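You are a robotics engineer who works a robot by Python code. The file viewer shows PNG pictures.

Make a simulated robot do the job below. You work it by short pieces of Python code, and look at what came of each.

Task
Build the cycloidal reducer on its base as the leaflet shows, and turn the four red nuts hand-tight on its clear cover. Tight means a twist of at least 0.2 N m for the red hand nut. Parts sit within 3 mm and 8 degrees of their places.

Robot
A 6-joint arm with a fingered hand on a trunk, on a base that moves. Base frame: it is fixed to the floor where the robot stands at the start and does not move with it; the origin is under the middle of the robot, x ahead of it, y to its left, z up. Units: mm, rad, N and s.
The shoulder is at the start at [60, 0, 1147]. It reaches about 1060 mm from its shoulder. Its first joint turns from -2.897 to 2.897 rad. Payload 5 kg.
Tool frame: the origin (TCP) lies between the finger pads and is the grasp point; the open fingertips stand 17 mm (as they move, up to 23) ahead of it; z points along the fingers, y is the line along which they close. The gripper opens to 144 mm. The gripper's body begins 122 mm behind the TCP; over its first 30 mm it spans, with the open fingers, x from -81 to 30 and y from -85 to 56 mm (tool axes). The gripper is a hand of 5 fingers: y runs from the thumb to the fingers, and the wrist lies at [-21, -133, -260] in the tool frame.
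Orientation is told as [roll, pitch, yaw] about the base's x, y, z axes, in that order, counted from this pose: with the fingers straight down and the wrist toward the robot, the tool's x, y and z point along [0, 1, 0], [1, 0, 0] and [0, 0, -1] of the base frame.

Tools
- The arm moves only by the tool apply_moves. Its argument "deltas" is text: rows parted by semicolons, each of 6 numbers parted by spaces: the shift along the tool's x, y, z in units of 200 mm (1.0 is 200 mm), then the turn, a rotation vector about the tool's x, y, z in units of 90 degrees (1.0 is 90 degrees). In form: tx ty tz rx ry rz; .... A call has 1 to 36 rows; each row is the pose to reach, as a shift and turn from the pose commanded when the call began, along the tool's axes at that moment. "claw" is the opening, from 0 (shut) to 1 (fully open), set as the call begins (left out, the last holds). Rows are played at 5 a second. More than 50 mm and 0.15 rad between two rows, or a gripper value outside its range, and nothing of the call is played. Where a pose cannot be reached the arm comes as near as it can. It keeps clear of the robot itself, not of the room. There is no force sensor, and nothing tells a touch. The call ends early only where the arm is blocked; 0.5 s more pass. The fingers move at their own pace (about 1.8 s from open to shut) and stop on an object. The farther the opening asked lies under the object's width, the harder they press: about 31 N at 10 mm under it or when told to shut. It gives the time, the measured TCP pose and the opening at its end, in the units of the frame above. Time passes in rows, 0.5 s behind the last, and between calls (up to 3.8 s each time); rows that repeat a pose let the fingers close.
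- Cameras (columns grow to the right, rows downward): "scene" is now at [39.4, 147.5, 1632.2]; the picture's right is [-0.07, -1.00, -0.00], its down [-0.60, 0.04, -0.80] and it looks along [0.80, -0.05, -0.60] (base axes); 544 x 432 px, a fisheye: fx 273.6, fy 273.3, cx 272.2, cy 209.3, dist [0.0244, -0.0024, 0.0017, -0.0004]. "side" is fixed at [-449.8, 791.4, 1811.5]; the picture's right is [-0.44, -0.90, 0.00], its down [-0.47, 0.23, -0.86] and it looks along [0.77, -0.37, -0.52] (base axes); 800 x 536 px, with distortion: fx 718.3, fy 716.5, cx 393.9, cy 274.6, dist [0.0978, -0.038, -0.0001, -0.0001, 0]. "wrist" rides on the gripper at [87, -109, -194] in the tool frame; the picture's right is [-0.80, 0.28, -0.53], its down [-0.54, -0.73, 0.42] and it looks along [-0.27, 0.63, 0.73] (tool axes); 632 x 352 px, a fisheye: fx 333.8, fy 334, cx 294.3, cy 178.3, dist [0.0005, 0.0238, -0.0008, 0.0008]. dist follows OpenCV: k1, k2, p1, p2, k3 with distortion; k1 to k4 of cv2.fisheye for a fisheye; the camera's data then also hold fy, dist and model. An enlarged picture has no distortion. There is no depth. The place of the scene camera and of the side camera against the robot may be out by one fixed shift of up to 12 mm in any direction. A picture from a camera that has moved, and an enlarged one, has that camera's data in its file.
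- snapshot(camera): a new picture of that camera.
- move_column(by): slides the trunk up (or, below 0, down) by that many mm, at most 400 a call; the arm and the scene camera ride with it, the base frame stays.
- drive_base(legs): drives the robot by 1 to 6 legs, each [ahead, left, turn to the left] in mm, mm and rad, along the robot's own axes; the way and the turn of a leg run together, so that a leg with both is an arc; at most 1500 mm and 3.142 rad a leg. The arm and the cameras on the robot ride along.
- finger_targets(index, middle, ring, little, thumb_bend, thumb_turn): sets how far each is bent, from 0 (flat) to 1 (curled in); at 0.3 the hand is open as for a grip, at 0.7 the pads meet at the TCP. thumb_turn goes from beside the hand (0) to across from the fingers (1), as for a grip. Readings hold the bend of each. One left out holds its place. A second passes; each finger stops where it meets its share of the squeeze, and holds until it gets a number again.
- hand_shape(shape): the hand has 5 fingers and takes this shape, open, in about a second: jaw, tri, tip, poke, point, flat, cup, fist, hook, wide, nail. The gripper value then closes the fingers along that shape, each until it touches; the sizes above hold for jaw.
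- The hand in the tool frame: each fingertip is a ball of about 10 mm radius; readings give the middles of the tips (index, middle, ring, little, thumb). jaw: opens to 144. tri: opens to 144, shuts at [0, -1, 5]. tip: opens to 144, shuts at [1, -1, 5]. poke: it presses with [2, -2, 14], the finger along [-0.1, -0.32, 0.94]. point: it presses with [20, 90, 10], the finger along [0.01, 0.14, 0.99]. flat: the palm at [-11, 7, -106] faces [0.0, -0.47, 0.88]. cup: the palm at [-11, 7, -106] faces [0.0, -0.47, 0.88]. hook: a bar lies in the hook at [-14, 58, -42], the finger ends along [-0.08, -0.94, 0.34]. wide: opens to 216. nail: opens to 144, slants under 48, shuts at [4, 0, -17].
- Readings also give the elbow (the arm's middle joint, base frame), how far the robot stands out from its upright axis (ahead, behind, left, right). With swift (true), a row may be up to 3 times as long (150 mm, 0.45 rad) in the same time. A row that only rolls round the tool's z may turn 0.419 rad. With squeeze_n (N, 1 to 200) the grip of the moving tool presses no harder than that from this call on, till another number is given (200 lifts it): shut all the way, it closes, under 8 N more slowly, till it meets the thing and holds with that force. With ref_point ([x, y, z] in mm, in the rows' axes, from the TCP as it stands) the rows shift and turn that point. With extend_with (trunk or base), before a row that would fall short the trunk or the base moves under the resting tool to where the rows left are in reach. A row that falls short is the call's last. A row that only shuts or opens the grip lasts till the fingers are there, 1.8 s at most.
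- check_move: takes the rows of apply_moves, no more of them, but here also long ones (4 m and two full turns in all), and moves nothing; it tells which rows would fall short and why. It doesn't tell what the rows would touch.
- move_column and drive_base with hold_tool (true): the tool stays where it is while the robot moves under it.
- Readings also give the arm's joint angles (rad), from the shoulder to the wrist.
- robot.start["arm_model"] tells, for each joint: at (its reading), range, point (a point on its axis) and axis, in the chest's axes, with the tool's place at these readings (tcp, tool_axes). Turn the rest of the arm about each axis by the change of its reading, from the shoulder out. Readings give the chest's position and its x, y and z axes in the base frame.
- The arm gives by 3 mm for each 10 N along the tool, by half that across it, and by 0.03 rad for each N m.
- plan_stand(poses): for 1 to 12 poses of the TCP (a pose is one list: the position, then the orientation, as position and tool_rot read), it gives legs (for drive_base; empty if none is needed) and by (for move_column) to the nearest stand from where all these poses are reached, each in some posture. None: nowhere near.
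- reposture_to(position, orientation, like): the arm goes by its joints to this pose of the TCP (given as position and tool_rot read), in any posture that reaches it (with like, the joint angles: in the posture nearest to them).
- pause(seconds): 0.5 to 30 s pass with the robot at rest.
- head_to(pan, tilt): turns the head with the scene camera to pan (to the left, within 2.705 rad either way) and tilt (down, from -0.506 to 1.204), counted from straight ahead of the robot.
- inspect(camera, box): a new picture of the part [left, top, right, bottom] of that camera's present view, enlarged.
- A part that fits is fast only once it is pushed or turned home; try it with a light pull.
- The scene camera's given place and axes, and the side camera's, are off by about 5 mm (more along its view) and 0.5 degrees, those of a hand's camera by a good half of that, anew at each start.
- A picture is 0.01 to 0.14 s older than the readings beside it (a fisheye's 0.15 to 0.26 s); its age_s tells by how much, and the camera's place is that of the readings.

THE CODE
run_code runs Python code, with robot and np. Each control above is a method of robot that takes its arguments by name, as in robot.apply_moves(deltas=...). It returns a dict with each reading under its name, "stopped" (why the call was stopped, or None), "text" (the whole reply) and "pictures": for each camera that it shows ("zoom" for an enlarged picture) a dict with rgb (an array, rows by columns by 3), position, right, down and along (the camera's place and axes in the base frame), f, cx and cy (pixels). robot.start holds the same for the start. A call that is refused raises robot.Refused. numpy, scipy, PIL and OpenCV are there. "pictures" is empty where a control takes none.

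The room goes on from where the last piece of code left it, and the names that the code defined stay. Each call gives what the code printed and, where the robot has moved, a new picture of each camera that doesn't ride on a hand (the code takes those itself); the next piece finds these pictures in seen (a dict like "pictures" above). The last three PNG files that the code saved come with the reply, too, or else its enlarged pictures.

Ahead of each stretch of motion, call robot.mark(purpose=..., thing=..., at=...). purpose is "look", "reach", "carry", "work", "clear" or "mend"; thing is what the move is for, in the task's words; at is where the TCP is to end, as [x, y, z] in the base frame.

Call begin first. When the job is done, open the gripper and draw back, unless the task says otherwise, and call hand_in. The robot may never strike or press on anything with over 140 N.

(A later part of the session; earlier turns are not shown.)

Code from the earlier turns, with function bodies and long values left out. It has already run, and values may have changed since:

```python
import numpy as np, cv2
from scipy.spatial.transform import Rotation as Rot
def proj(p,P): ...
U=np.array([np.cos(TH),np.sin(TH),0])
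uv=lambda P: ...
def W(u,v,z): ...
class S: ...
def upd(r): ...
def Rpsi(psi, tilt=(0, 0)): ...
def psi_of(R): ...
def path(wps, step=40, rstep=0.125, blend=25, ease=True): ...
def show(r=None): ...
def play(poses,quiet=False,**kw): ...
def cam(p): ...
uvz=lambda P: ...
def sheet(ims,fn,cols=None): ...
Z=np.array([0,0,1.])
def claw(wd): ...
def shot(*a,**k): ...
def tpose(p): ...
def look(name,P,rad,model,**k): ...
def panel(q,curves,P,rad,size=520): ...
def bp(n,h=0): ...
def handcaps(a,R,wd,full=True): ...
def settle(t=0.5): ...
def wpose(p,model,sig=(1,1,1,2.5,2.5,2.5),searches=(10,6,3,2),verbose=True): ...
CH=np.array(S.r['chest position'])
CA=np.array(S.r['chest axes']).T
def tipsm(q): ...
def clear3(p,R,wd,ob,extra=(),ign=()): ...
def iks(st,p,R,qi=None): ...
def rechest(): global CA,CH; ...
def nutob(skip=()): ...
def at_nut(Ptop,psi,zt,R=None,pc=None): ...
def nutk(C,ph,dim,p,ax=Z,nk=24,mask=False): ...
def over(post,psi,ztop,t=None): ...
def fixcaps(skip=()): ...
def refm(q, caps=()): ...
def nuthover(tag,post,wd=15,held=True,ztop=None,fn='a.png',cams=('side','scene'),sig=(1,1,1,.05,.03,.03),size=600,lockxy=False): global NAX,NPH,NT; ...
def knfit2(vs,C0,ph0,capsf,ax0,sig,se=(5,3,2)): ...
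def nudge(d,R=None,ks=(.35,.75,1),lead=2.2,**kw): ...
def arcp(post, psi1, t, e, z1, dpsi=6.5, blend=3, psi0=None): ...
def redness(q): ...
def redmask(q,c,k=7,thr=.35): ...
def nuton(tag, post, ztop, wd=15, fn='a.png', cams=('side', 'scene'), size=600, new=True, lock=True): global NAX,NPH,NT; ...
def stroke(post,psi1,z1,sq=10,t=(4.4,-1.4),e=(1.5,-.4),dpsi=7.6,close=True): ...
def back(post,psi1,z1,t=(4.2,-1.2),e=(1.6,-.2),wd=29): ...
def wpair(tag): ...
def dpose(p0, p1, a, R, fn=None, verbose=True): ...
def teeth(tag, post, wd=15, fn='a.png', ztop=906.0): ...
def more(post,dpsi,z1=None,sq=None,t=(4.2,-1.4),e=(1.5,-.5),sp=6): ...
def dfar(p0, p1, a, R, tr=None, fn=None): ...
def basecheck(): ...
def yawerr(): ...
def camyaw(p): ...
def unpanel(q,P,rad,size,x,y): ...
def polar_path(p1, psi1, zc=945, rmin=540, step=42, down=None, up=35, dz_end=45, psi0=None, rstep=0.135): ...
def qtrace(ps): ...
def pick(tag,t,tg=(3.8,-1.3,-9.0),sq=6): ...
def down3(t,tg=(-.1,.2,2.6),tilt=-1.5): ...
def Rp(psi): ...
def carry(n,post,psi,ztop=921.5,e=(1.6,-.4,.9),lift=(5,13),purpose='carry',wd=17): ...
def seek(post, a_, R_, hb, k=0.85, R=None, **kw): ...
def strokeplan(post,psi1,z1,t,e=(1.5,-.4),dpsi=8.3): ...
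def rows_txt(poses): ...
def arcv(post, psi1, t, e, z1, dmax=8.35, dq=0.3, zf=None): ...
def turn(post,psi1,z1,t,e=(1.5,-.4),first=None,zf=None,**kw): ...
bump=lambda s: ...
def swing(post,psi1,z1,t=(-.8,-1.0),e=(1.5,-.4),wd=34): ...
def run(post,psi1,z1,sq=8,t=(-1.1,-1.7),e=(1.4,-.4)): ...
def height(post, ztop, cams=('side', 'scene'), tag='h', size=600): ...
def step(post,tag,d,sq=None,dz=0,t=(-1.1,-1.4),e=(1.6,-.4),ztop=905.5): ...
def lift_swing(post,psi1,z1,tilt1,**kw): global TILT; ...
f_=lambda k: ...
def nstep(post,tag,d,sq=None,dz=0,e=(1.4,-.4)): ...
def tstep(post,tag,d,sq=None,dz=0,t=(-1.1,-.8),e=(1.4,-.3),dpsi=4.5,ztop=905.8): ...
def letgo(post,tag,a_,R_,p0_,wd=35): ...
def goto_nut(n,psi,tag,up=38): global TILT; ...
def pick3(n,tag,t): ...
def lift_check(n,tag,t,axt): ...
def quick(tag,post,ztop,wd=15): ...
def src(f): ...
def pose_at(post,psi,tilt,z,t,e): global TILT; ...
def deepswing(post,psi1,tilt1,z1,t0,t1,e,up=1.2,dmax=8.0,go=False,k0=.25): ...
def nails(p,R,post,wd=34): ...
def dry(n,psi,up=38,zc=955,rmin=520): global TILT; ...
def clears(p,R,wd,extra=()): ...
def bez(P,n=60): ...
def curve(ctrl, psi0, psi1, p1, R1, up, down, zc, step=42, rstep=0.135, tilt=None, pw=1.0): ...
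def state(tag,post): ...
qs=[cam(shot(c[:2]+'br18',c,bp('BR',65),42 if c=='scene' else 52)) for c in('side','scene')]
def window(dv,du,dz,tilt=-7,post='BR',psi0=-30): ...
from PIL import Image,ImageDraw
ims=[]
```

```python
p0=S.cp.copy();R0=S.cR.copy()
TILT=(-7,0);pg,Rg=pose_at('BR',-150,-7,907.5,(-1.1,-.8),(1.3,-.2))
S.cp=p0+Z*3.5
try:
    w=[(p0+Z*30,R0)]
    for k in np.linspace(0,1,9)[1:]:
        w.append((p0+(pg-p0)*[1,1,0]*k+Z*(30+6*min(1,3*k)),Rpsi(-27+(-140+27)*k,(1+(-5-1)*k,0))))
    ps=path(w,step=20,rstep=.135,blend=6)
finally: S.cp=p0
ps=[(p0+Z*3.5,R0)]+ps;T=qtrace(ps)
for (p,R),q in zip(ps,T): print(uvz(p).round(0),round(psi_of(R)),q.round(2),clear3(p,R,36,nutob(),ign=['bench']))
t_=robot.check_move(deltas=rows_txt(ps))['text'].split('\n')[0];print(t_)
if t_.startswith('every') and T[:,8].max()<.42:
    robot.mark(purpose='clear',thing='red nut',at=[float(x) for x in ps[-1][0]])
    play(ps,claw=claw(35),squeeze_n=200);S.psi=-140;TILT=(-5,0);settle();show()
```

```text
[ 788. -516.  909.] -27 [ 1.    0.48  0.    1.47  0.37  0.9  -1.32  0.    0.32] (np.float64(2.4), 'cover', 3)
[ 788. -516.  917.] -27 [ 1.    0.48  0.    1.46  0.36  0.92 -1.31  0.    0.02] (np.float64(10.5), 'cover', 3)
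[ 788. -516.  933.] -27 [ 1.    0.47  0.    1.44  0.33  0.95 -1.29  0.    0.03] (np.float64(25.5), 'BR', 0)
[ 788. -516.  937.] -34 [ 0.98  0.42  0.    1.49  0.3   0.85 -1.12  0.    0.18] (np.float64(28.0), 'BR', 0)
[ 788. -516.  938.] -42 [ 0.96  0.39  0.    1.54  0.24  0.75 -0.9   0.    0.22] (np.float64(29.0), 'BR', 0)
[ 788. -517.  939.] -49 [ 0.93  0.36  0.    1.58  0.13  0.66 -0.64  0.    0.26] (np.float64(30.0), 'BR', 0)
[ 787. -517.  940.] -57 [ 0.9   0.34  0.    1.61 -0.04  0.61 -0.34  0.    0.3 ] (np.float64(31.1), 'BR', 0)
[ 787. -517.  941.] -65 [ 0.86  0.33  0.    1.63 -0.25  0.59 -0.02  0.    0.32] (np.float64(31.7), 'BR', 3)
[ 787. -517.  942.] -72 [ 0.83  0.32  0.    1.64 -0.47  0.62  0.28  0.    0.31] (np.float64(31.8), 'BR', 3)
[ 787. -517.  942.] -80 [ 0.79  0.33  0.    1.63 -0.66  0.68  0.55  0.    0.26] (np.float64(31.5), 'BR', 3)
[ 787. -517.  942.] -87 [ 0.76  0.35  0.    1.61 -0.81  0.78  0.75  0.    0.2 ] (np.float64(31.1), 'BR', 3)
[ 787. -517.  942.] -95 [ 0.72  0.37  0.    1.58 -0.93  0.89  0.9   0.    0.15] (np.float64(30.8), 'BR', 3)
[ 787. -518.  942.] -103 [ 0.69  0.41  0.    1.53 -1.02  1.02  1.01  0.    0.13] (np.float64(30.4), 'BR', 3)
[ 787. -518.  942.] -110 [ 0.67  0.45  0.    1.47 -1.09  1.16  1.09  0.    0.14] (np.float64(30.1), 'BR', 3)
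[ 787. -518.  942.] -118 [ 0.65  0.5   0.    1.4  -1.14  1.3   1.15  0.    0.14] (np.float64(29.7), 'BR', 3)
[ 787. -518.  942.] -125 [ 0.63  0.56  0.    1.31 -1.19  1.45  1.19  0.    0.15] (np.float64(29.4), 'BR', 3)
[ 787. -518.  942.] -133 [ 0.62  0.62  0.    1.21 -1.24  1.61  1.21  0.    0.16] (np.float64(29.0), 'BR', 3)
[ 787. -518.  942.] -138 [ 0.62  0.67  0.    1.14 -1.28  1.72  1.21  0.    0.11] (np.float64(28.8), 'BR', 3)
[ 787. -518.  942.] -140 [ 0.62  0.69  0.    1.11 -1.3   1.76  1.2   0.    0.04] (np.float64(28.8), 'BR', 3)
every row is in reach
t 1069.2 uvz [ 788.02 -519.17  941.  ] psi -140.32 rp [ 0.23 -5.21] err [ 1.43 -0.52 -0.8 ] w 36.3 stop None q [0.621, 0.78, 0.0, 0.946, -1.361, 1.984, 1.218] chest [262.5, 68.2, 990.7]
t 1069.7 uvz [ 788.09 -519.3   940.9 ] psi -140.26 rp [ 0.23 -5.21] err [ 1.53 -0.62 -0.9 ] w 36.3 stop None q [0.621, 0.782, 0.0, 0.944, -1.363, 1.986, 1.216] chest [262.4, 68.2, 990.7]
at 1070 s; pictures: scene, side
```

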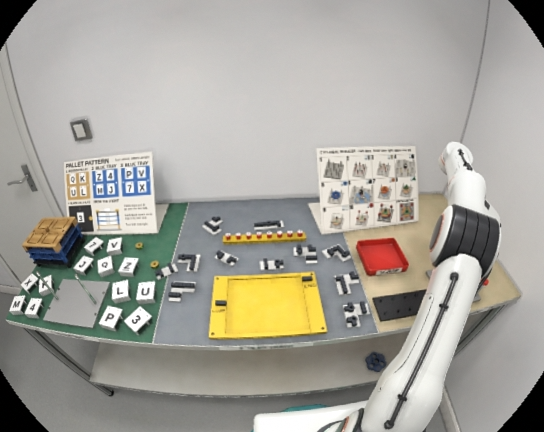

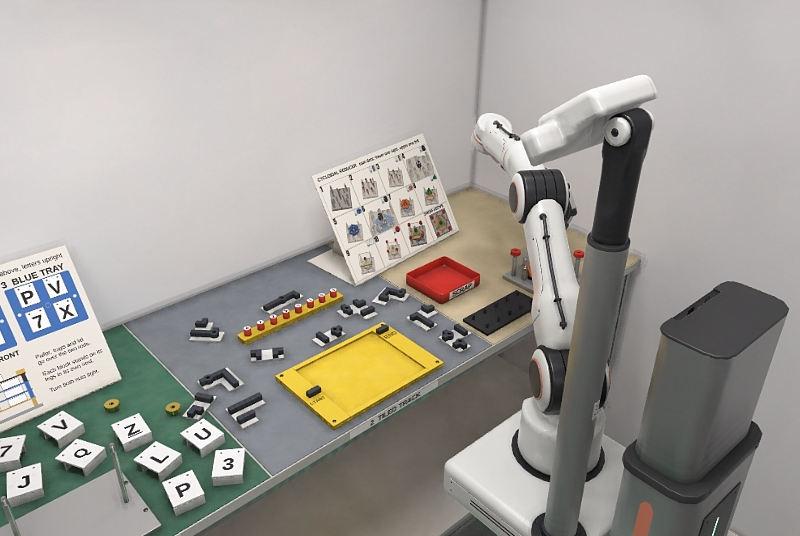

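```python
def drawfoot(p,scale):
    im=Image.fromarray(np.array(p['rgb']).astype('uint8'));im=im.resize((int(im.width*scale),int(im.height*scale)));d=ImageDraw.Draw(im)
    for z,col in ((0,'lime'),(400,'red')):
        cs=[(-50,-325),(595,-325),(595,-650),(-50,-650),(-50,-325)]
        P=np.vstack([np.linspace(W(*a,z),W(*b,z),30) for a,b in zip(cs[:-1],cs[1:])])
        ok=(P-np.array(p['position']))@np.array(p['along'])>50
        for x,y in proj(p,P)[ok]*scale: d.ellipse([x-1.5,y-1.5,x+1.5,y+1.5],fill=col)
    return im
pw=robot.snapshot(camera='wrist')['pictures']['wrist']
sheet([drawfoot(pw,1.5),drawfoot(robot.start['pictures']['wrist'],1.5)],'a.png')
sheet([drawfoot(robot.start['pictures']['scene'],1.6),drawfoot(seen['side'],1.25)],'b.png')
```

```text
at 1070 s; pictures: a.png, b.png
```

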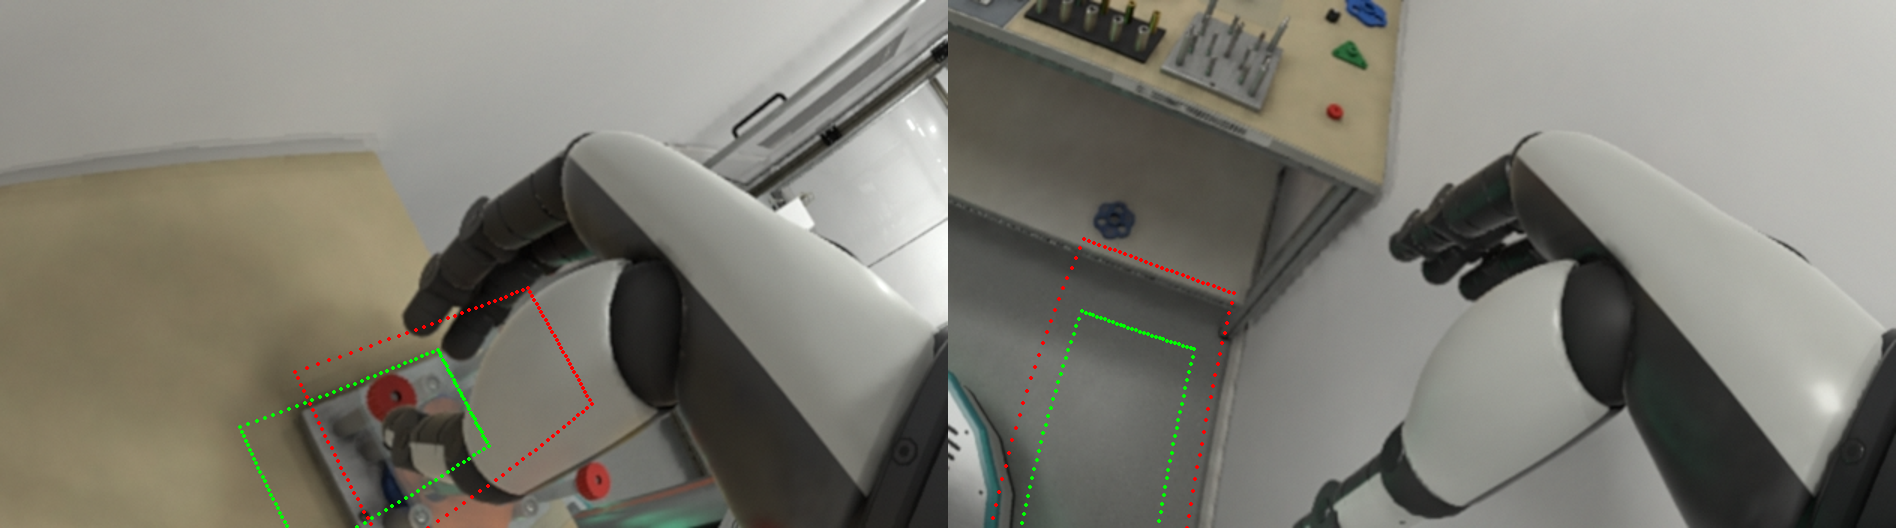

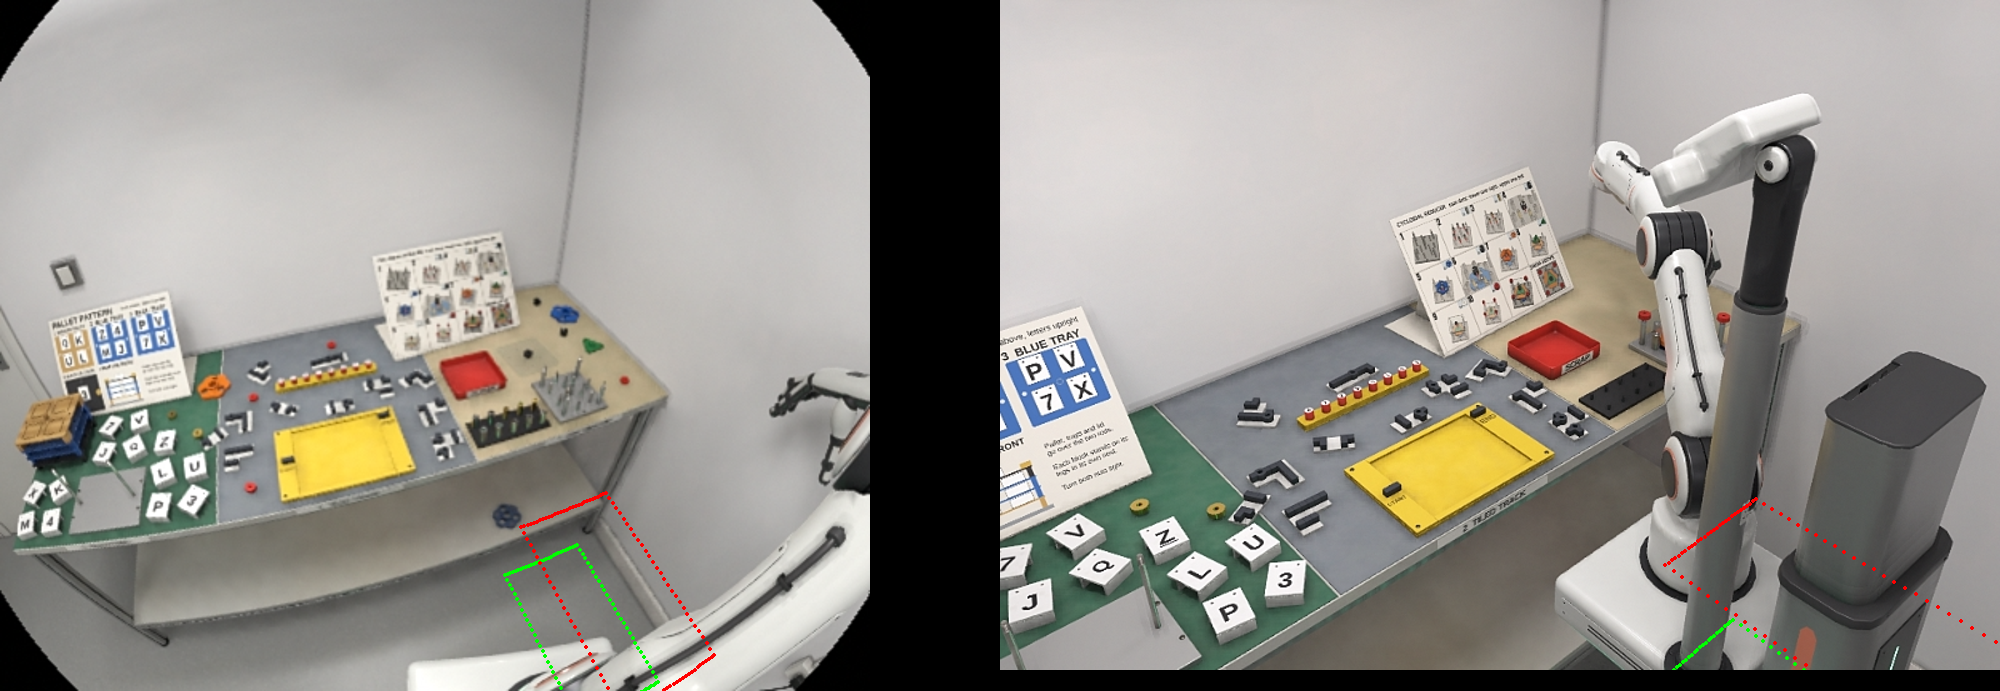

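```python
p=robot.start['pictures']['wrist']
for v in (-330,-490,-650):
    print(v,[(u,proj(p,W(u,v,0)).round(0).tolist()) for u in (200,100,50,0,-50,-100)])
im=Image.fromarray(np.array(pw['rgb']).astype('uint8')).resize((1896,1056));d=ImageDraw.Draw(im)
for u in (600,400,200,0,-200,-400,-800,-1200):
    P=np.array([W(u,-758,z) for z in np.linspace(0,1400,40)]);xy=proj(pw,P)*3
    for x,y in xy: d.ellipse([x-2,y-2,x+2,y+2],fill='red')
    d.text(tuple(xy[22]),str(u),fill='yellow')
im.save('a.png')
```

```text
-330 [(200, [61.0, 306.0]), (100, [54.0, 332.0]), (50, [51.0, 346.0]), (0, [48.0, 360.0]), (-50, [46.0, 373.0]), (-100, [43.0, 387.0])]
-490 [(200, [102.0, 318.0]), (100, [97.0, 345.0]), (50, [95.0, 358.0]), (0, [92.0, 371.0]), (-50, [90.0, 385.0]), (-100, [88.0, 398.0])]
-650 [(200, [144.0, 329.0]), (100, [140.0, 355.0]), (50, [138.0, 368.0]), (0, [136.0, 381.0]), (-50, [134.0, 394.0]), (-100, [132.0, 407.0])]
at 1070 s; pictures: a.png
```

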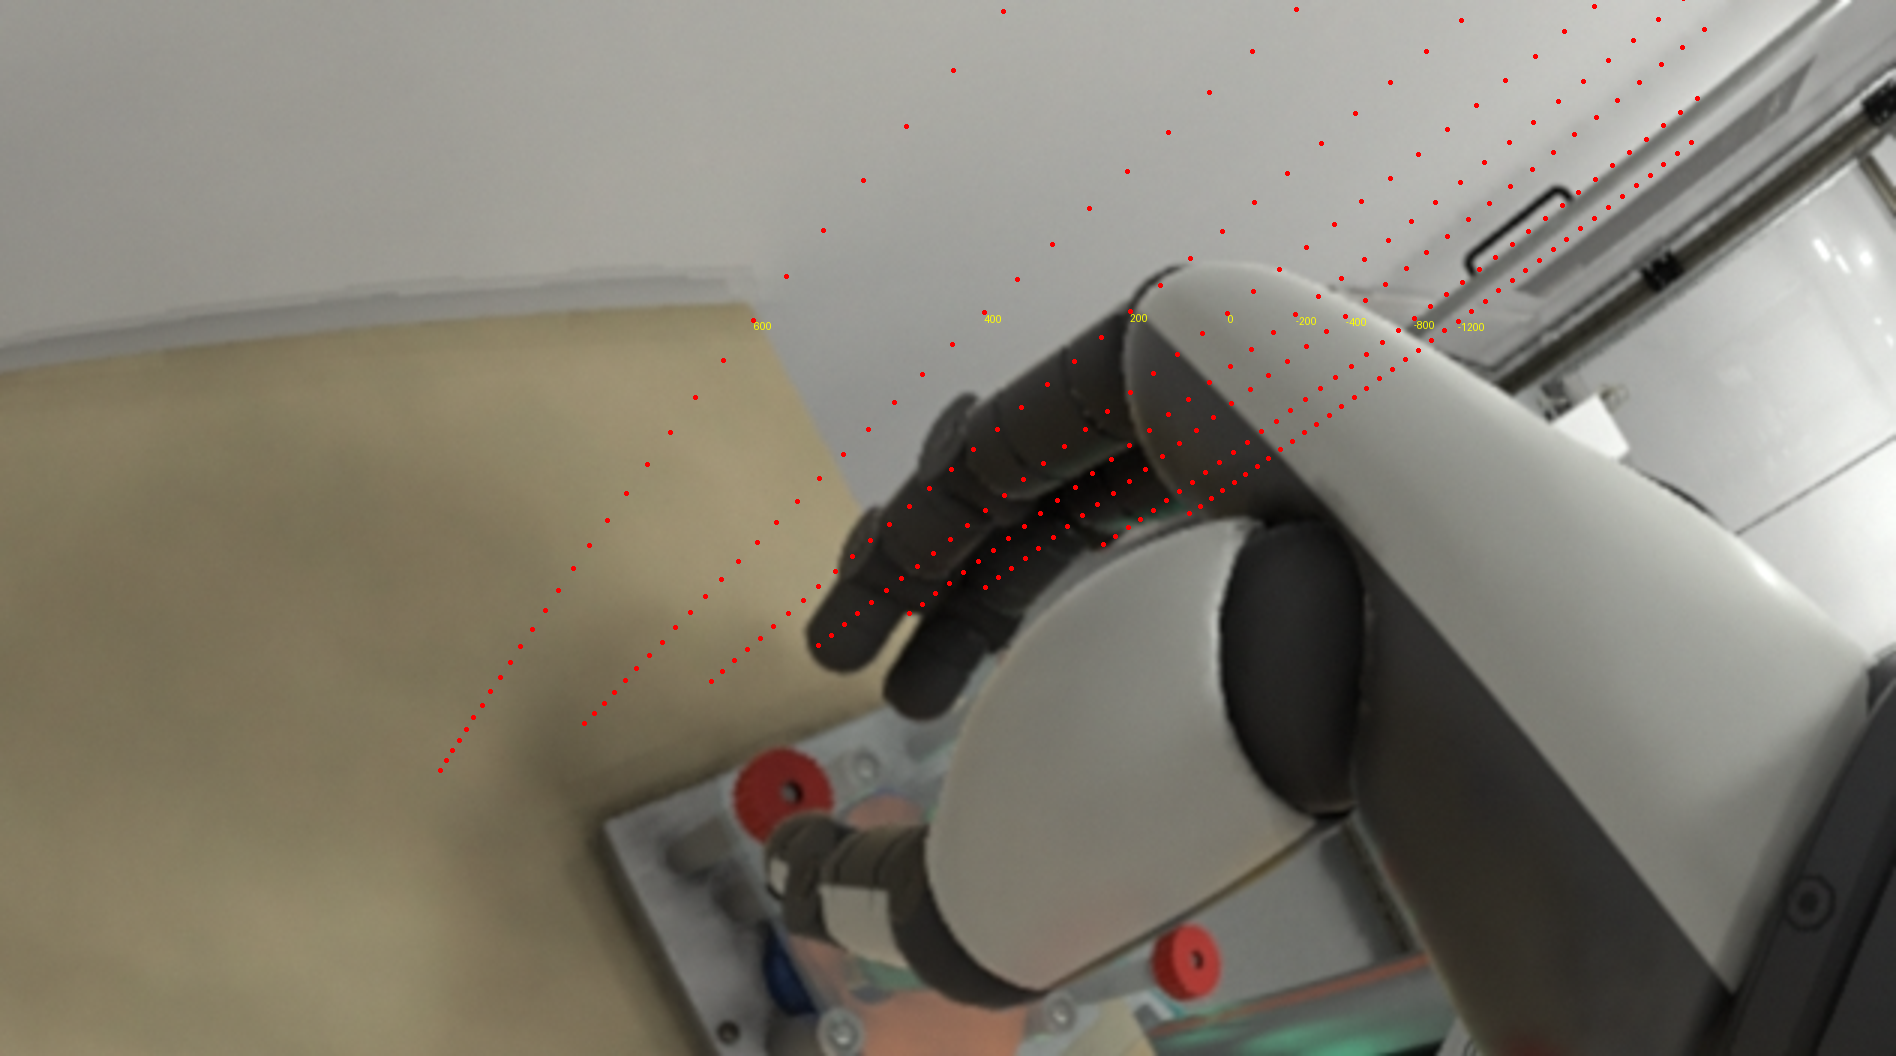

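```python
robot.mark(purpose='look',thing='floor to the right of the robot',at=[float(x) for x in S.cp])
r=robot.head_to(pan=-1.6,tilt=1.1);upd(r)
p=robot.snapshot(camera='scene')['pictures']['scene']
drawfoot(p,2.2).save('a.png')
```

```text
at 1072 s; pictures: scene, side, a.png
```

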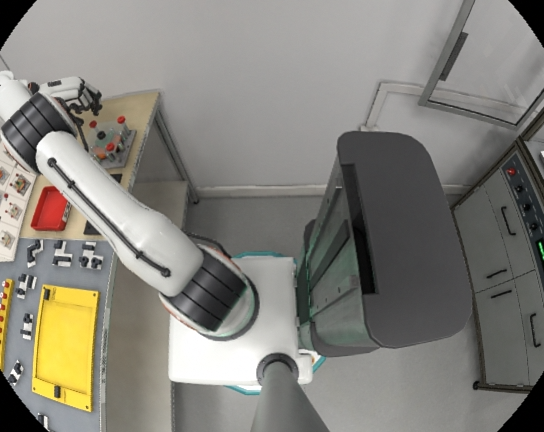

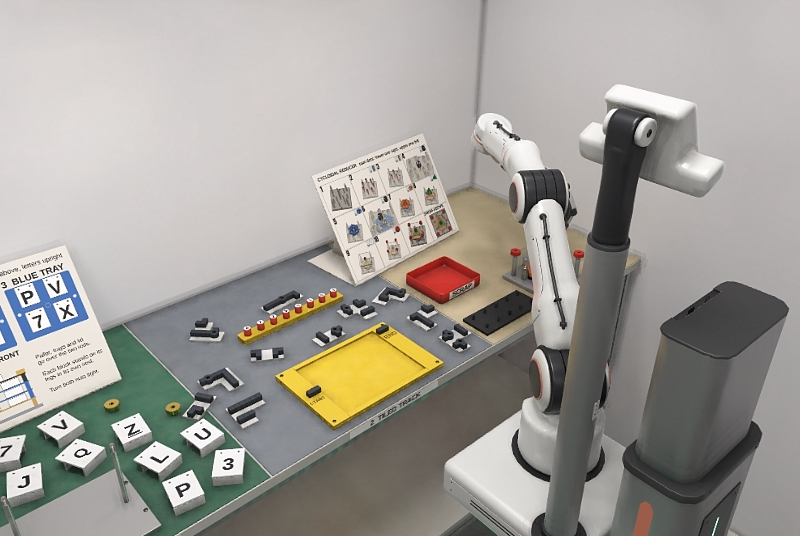

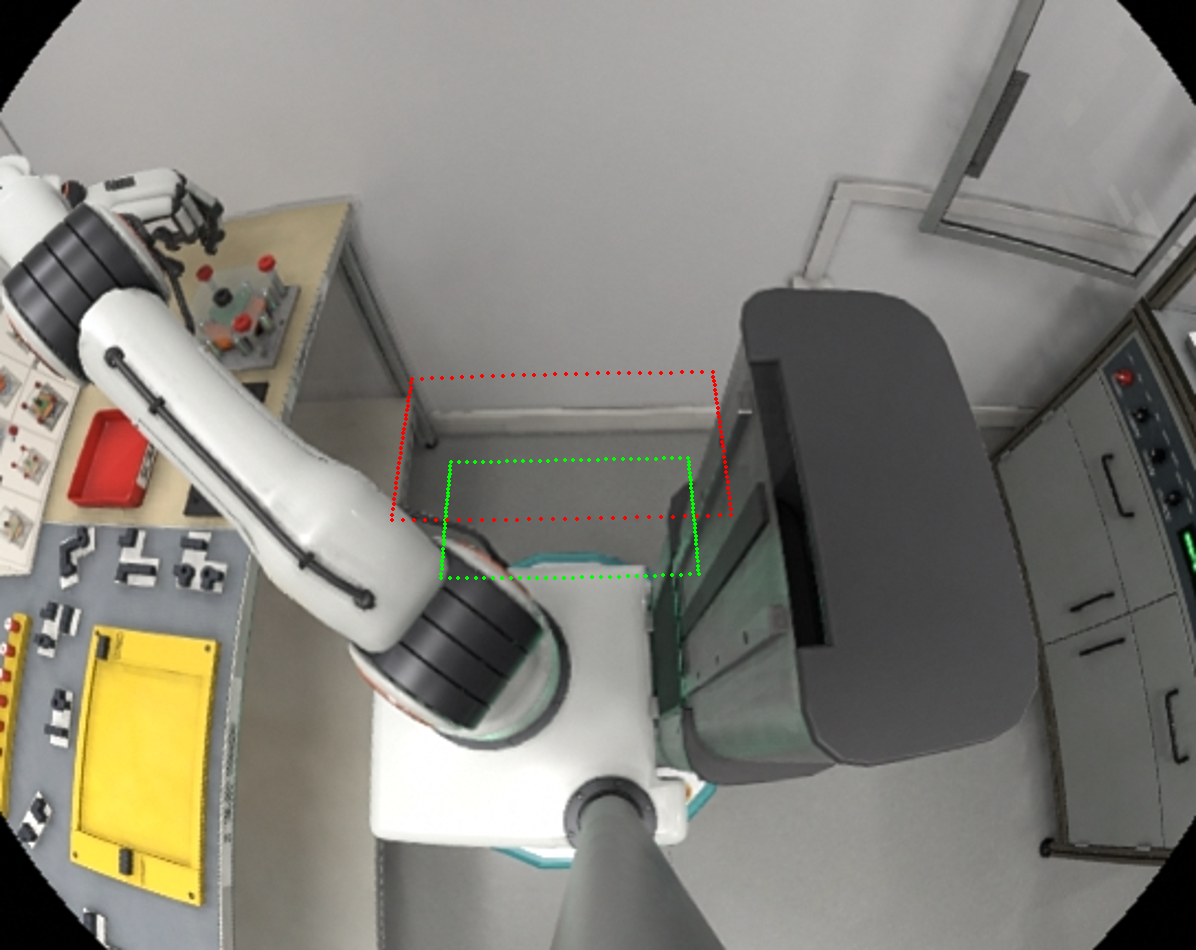

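```python
def rayf(p,x,y):
    dx,dy=(x-p['cx'])/p['f'],(y-p['cy'])/p['fy'];td=np.hypot(dx,dy);k=p['dist'];th=td
    for _ in range(20): th=td/(1+k[0]*th**2+k[1]*th**4+k[2]*th**6+k[3]*th**8)
    return np.array(p['position']),np.sin(th)*(dx*np.array(p['right'])+dy*np.array(p['down']))/td+np.cos(th)*np.array(p['along'])
def tri2(a,b):
    (o1,d1),(o2,d2)=a,b;t=np.linalg.lstsq(np.c_[d1,-d2],o2-o1,rcond=None)[0];A,B=o1+t[0]*d1,o2+t[1]*d2;return uvz((A+B)/2).round(0),round(np.linalg.norm(A-B))
print('handle low',tri2(rayf(p,975/2.2,175/2.2),rayf(pw,1470/3,265/3)))
print('handle top',tri2(rayf(p,1020/2.2,75/2.2),rayf(pw,1562/3,190/3)))
o,d=rayf(p,925/2.2,230/2.2)
for z in (700,800,900,1000): print('door corner at z',z,uvz(o+d*(z-o[2])/d[2]).round(0))
for nm,x,y in (('col rear right',930,320),('col front right',745,300),('col rear left',1030,715)):
    o,d=rayf(p,x/2.2,y/2.2);print(nm,[uvz(o+d*(z-o[2])/d[2]).round(0).tolist() for z in (1150,1250)])
print(S.r['stands out'],S.r['robot x, y, heading'],uvz(U),U)
```

```text
handle low (array([-437., -706.,  950.]), 40)
handle top (array([-449., -722., 1127.]), 3)
door corner at z 700 [-484. -812.  700.]
door corner at z 800 [-390. -691.  800.]
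door corner at z 900 [-296. -570.  900.]
door corner at z 1000 [-202. -449. 1000.]
col rear right [[-27.0, -170.0, 1150.0], [56.0, -82.0, 1250.0]]
col front right [[109.0, -180.0, 1150.0], [144.0, -89.0, 1250.0]]
col rear left [[-23.0, 94.0, 1150.0], [58.0, 89.0, 1250.0]]
[698.0, 319.0, 319.0, 579.0] [265.6, 66.3, 0.271] [ 1. -0.  0.] [0.96 0.26 0.  ]
at 1072 s; pictures: none, as the robot has not moved
```

```python
robot.mark(purpose='reach',thing='red nut',at=[float(x) for x in pg])
upd(robot.head_to(pan=-0.066,tilt=0.649))
r=upd(robot.drive_base(legs=[[-5,-320,0]],hold_tool=True));print(r['text']);show();print(uvz(S.cp),uv(np.r_[r['robot x, y, heading'][:2],0]))
```

```text
time_s: 1080.4
position: [896.8, -287.4, 942.2]
tool_rot: [0.0, -0.085, -2.174]
width: 36.3
shape: tri
bend: [0.6, 0.6, 0.95, 0.96, 0.6, 1.0]
fingertips: [[11.6, 27.7, 4.7], [-11.4, 28.4, 4.9], [-36.6, -9.7, -78.8], [-51.1, -10.9, -87.6], [0.8, -29.3, 4.4]]
joint angles: [0.145, 0.398, 0.0, 1.543, -1.26, 2.131, 1.632]
elbow: [572.0, -202.1, 1301.1]
trunk travel left (down, up): [-399.0, 191.0]
robot x, y, heading: [347.5, -241.1, 0.277]
stands out: [702.0, 319.0, 319.0, 319.0]
chest position: [345.1, -238.3, 991.3]
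chest axes: [[0.9619, 0.2735, -0.0012], [-0.2735, 0.9619, 0.0001], [0.0012, 0.0003, 1.0]]
head pan, tilt: [-0.066, 0.648]
t 1080.4 uvz [ 789.67 -513.1   942.2 ] psi -139.81 rp [ 0.   -4.87] err [1.43 5.78 0.4 ] w 36.3 stop None q [0.145, 0.398, 0.0, 1.543, -1.26, 2.131, 1.632] chest [345.1, -238.3, 991.3]
[ 786.77 -518.29  941.8 ] [ 271.88 -323.99]
at 1080 s; pictures: scene, side
```

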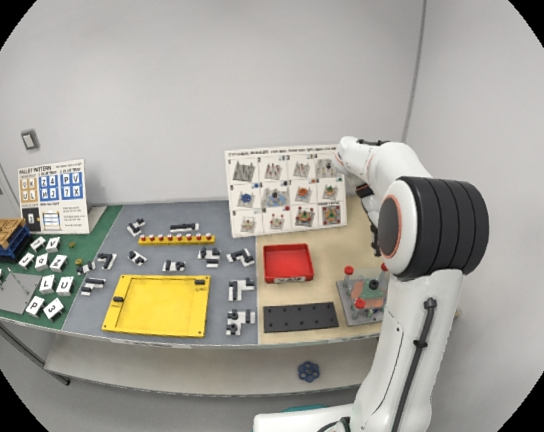

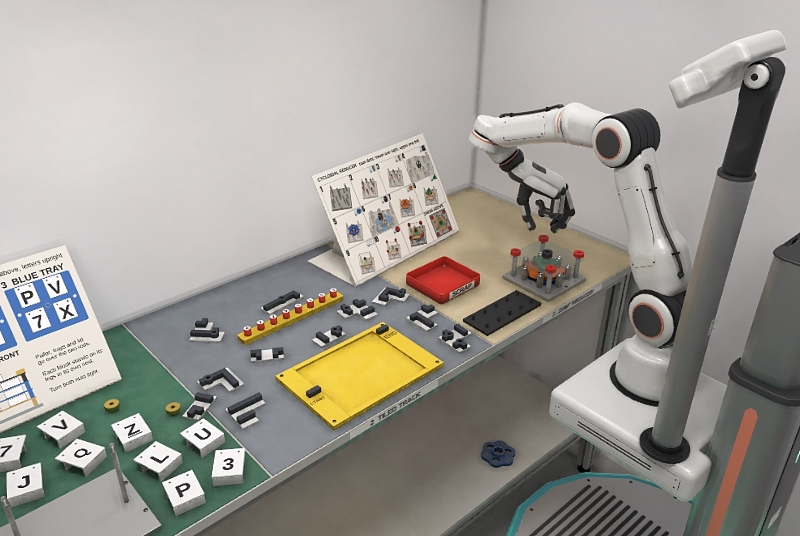

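```python
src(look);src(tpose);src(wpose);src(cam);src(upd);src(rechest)
rechest();SH=uv(CH+CA@np.array([60,0,0]));print(SH)
S.cp=S.p.copy();S.cR=S.R.copy()
ex=handcaps(S.p,S.R,35)
p=look('wmv',(bp('shaft',45)*.6+bp('BR',45)*.4),125,lambda q:refm(q,ex));a,R=tpose(p)
print('true',uvz(a),'true-read',uvz(a)-uvz(S.p),np.degrees(Rot.from_matrix(R@S.R.T).as_rotvec()))
q=cam(shot('simv','side',bp('shaft',60),130))
sheet([panel(p,refm(p,ex),bp('shaft',45)*.6+bp('BR',45)*.4,120,900),panel(q,refm(q,ex)+[tipsm(q)[k] for k in (0,1,4)],bp('shaft',60),125,900)],'a.png')
```

```text
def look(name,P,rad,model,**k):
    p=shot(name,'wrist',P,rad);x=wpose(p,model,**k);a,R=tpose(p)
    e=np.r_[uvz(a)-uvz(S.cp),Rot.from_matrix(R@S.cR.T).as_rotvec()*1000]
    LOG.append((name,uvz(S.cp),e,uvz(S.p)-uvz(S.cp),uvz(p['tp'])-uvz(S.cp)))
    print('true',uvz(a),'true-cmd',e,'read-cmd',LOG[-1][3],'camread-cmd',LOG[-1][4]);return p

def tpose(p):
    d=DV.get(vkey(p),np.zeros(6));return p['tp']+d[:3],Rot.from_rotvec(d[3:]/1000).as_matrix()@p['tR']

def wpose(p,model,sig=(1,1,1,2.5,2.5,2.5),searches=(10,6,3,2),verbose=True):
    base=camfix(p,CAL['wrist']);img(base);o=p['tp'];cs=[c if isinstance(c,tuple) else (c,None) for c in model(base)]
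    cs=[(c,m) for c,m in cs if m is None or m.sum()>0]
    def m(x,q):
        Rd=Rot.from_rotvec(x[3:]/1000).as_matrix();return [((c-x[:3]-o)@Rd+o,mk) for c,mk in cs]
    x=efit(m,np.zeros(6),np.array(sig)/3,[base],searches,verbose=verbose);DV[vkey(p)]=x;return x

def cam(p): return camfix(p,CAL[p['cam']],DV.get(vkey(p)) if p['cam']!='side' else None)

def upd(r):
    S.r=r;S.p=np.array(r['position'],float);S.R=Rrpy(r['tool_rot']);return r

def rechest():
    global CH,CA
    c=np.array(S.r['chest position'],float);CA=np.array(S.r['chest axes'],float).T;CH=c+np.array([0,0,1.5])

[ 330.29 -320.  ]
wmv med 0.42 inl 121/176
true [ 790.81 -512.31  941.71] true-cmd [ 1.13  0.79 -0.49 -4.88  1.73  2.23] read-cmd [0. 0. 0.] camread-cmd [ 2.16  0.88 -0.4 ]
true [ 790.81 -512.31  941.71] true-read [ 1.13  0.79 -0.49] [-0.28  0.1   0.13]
at 1080 s; pictures: a.png
```

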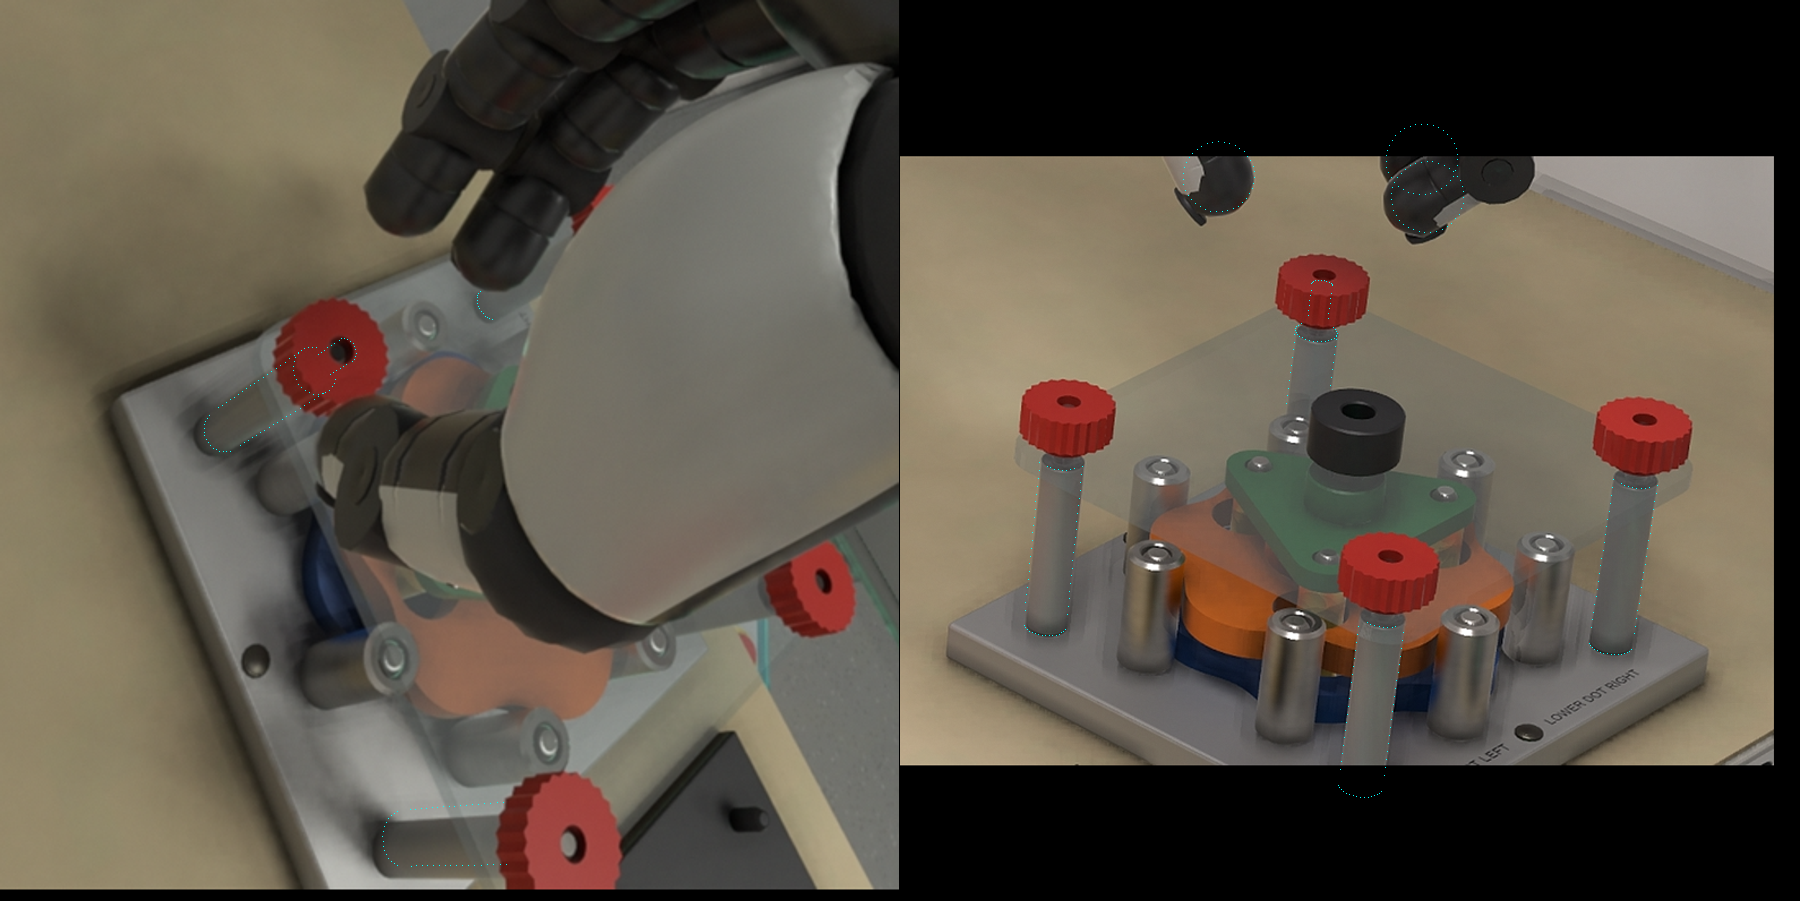

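```python
TILT=(-7,0);ER=(1.2,.5)
pg,Rg=pose_at('BR',-157,-7,907.8,(-1.1,-.8),ER)
ps=path([(pg+Z*20,Rg),(pg,Rg)],step=9,rstep=.12,blend=5)
T=qtrace(ps)
for (p,R),q in zip(ps,T): print(uvz(p).round(1),round(psi_of(R)),q.round(2),nails(p,R,'BR'),clear3(p,R,35,nutob(['BR']),ign=['bench','cover']))
f=[pose_at('BR',s,-7,907.5,(-1.1,-.8),ER) for s in range(-163,-250,-6)]
t_=robot.check_move(deltas=rows_txt(ps+f))['text'];print(t_[:200]);print(qtrace(ps+f)[len(ps):].round(2));print([clears(p,R,35) for p,R in f[::4]])
if t_.startswith('every'):
    robot.mark(purpose='reach',thing='red nut',at=[float(x) for x in pg])
    play(ps,claw=claw(34));S.psi=-157;settle()
    a_,R_,ph=teeth('br20','BR',wd=34,ztop=905.8,fn=None)
    print(uvz(a_),nails(a_,R_,'BR'),np.degrees(Rot.from_matrix(R_@S.cR.T).as_rotvec()))
    sheet([teeth.im]+height('BR',905.8,cams=('side',)),'a.png')
```

```text
[ 789.2 -514.   940.1] -142 [ 0.13  0.36  0.    1.61 -1.27  2.03  1.58  0.    0.1 ] [[-14.9, -26.0, 924.5], [-30.2, -5.2, 925.1], [24.0, 22.7, 920.8]] (np.float64(50.8), 'knob', 5)
[ 788.3 -515.8  935.6] -148 [ 0.14  0.41  0.    1.56 -1.28  2.11  1.59  0.    0.08] [[-18.6, -26.3, 920.4], [-31.9, -4.2, 921.0], [24.6, 18.5, 915.9]] (np.float64(47.4), 'knob', 5)
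[ 787.2 -517.9  930.3] -154 [ 0.16  0.46  0.    1.5  -1.3   2.2   1.61  0.    0.09] [[-22.8, -26.3, 915.5], [-33.6, -2.9, 916.1], [25.0, 13.5, 910.2]] (np.float64(43.8), 'knob', 5)
[ 786.7 -518.9  923.5] -157 [ 0.17  0.49  0.    1.48 -1.3   2.23  1.62  0.    0.03] [[-24.7, -26.2, 909.0], [-34.3, -2.2, 909.5], [25.1, 11.0, 903.3]] (np.float64(40.7), 'knob', 5)
[ 786.7 -519.   915.3] -157 [ 0.17  0.5   0.    1.49 -1.28  2.2   1.65  0.    0.02] [[-24.7, -26.2, 900.8], [-34.3, -2.3, 901.3], [25.1, 11.0, 895.1]] (np.float64(38.9), 'knob', 5)
[ 786.7 -519.   909.9] -157 [ 0.17  0.5   0.    1.5  -1.27  2.19  1.66  0.    0.02] [[-24.7, -26.2, 895.3], [-34.3, -2.3, 895.8], [25.1, 11.0, 889.6]] (np.float64(38.3), 'knob', 5)
[ 786.7 -519.   907.8] -157 [ 0.17  0.5   0.    1.5  -1.26  2.18  1.67  0.    0.01] [[-24.7, -26.2, 893.3], [-34.3, -2.3, 893.8], [25.1, 11.0, 887.6]] (np.float64(38.2), 'knob', 5)
every row is in reach
fingertips at the last pose, as now bent (base frame): [[868.0, -279.0, 905.0], [886.0, -264.0, 905.0], [934.0, -286.0, 983.0], [947.0, -279.0, 992.0], [912.0, -316.0, 899.0]]
[[ 0.19  0.54  0.    1.45 -1.27  2.27  1.68  0.    0.08]
 [ 0.21  0.57  0.    1.39 -1.28  2.35  1.68  0.    0.08]
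 [ 0.23  0.6   0.    1.35 -1.29  2.43  1.69  0.    0.08]
 [ 0.26  0.63  0.    1.3  -1.29  2.51  1.7   0.    0.08]
 [ 0.28  0.65  0.    1.26 -1.3   2.59  1.71  0.    0.08]
 [ 0.31  0.67  0.    1.23 -1.3   2.66  1.73  0.    0.07]
 [ 0.33  0.69  0.    1.2  -1.3   2.73  1.76  0.    0.06]
 [ 0.36  0.7   0.    1.18 -1.28  2.78  1.79  0.    0.05]
 [ 0.38  0.71  0.    1.16 -1.25  2.8   1.85  0.    0.06]
 [ 0.41  0.72  0.    1.16 -1.19  2.81  1.93  0.    0.08]
 [ 0.44  0.72  0.    1.16 -1.1   2.78  2.04  0.    0.11]
 [ 0.46  0.71  0.    1.17 -1.    2.74  2.16  0.    0.12]
 [ 0.49  0.7   0.    1.18 -0.89  2.68  2.3   0.    0.13]
 [ 0.51  0.69  0.    1.2  -0.77  2.6   2.43  0.    0.14]
 [ 0.54  0.67  0.    1.23 -0.66  2.53  2.57  0.    0.14]]
[{'leaf': (216, 18), 'back': (277, 18), 'wall': (161, 16)}, {'leaf': (210, 18), 'back': (263, 18), 'wall': (98, 16)}, {'leaf': (239, 18), 'back': (277, 18), 'wall': (54, 16)}, {'leaf': (259, 8), 'back': (317, 18), 'wall': (37, 16)}]
t 1082.7 uvz [ 786.36 -519.55  906.5 ] psi -156.94 rp [ 0.11 -6.88] err [-0.18 -0.66 -1.3 ] w 34.2 stop None q [0.201, 0.543, 0.0, 1.424, -1.255, 2.3, 1.74] chest [345.0, -238.2, 991.3]
br20 psi -157.0 tooth 11.92 tooth-psi 3.94 in tool [-1.8 -0.6  1.9] true-cmd [ 1.5 -0.2 -0.7] yaw err -0.4 w 34.2 [12.2, 27.0, 6.6] [0.2, -27.6, 3.7] 0.6 [0.6, 1.0]
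[ 788.19 -519.17  907.06] [[-23.2, -26.4, 892.5], [-32.8, -2.5, 893.0], [26.6, 10.7, 886.8]] [-0.01 -0.07 -0.02]
BR side top z 905.74 side off 0.15 tooth 12.0
at 1083 s; pictures: scene, side, a.png
```

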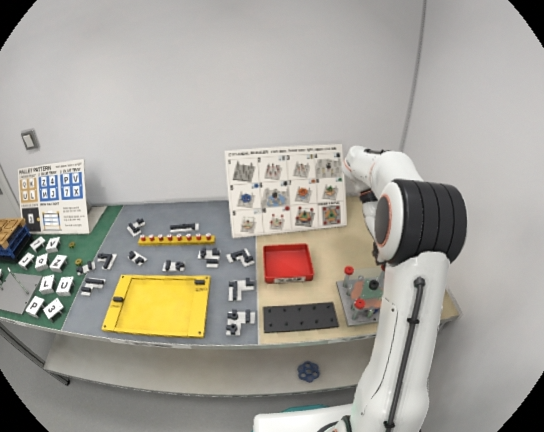

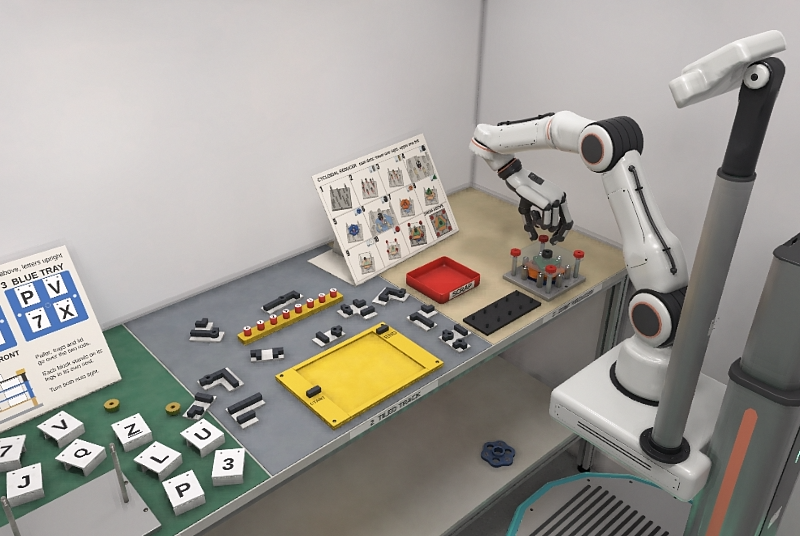

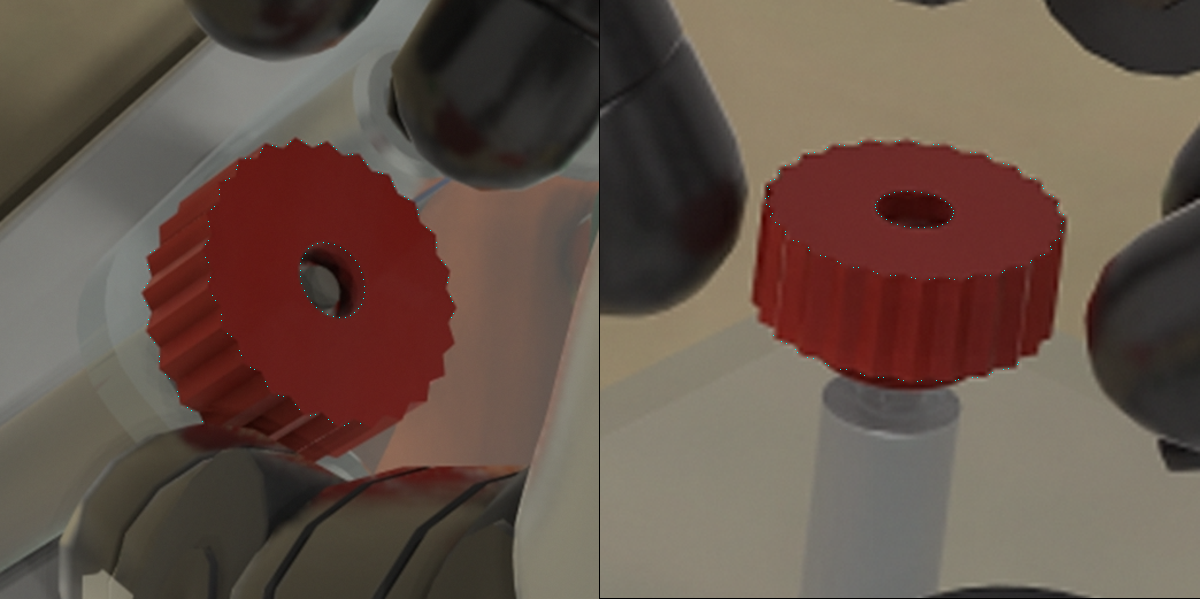

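```python
a_,R_,ph=tstep('BR','br21',22,sq=30,dz=.3,t=(-1.2,-.4),e=(1.5,-.1),dpsi=4.5)
print([S.r['fingertips'][k] for k in (0,1,4)])
qs=[cam(shot(c[:2]+'br21',c,bp('BR',65),52)) for c in('side',)]
sheet([teeth.im]+[panel(q,[],bp('BR',67),38,600) for q in qs],'a.png');show()
```

```text
br21 psi -179.0 tooth 12.75 tooth-psi 11.43 in tool [-3.3 -0.5  1.2] true-cmd [ 1.9 -2.4 -1.4] yaw err 5.9 w 14.7 [11.2, 11.0, 4.8] [-2.8, -21.9, 3.2] 0.7 [0.63, 1.0]
   read yaw lag at once 13.9, later 4.2 z err -1.8 [-2.3, -21.0, 3.0] [-14.3, 15.0, 5.5] balls [903.4 903.1 900.9]
[[11.2, 11.0, 4.8], [-14.3, 15.0, 5.5], [-2.8, -21.9, 3.2]]
t 1086.7 uvz [ 787.69 -521.88  906.3 ] psi -178.77 rp [ 0.06 -6.88] err [ 2.27 -3.15 -1.8 ] w 14.7 stop None q [0.286, 0.644, 0.0, 1.265, -1.271, 2.578, 1.791] chest [345.5, -238.6, 991.3]
at 1087 s; pictures: scene, side, a.png
```

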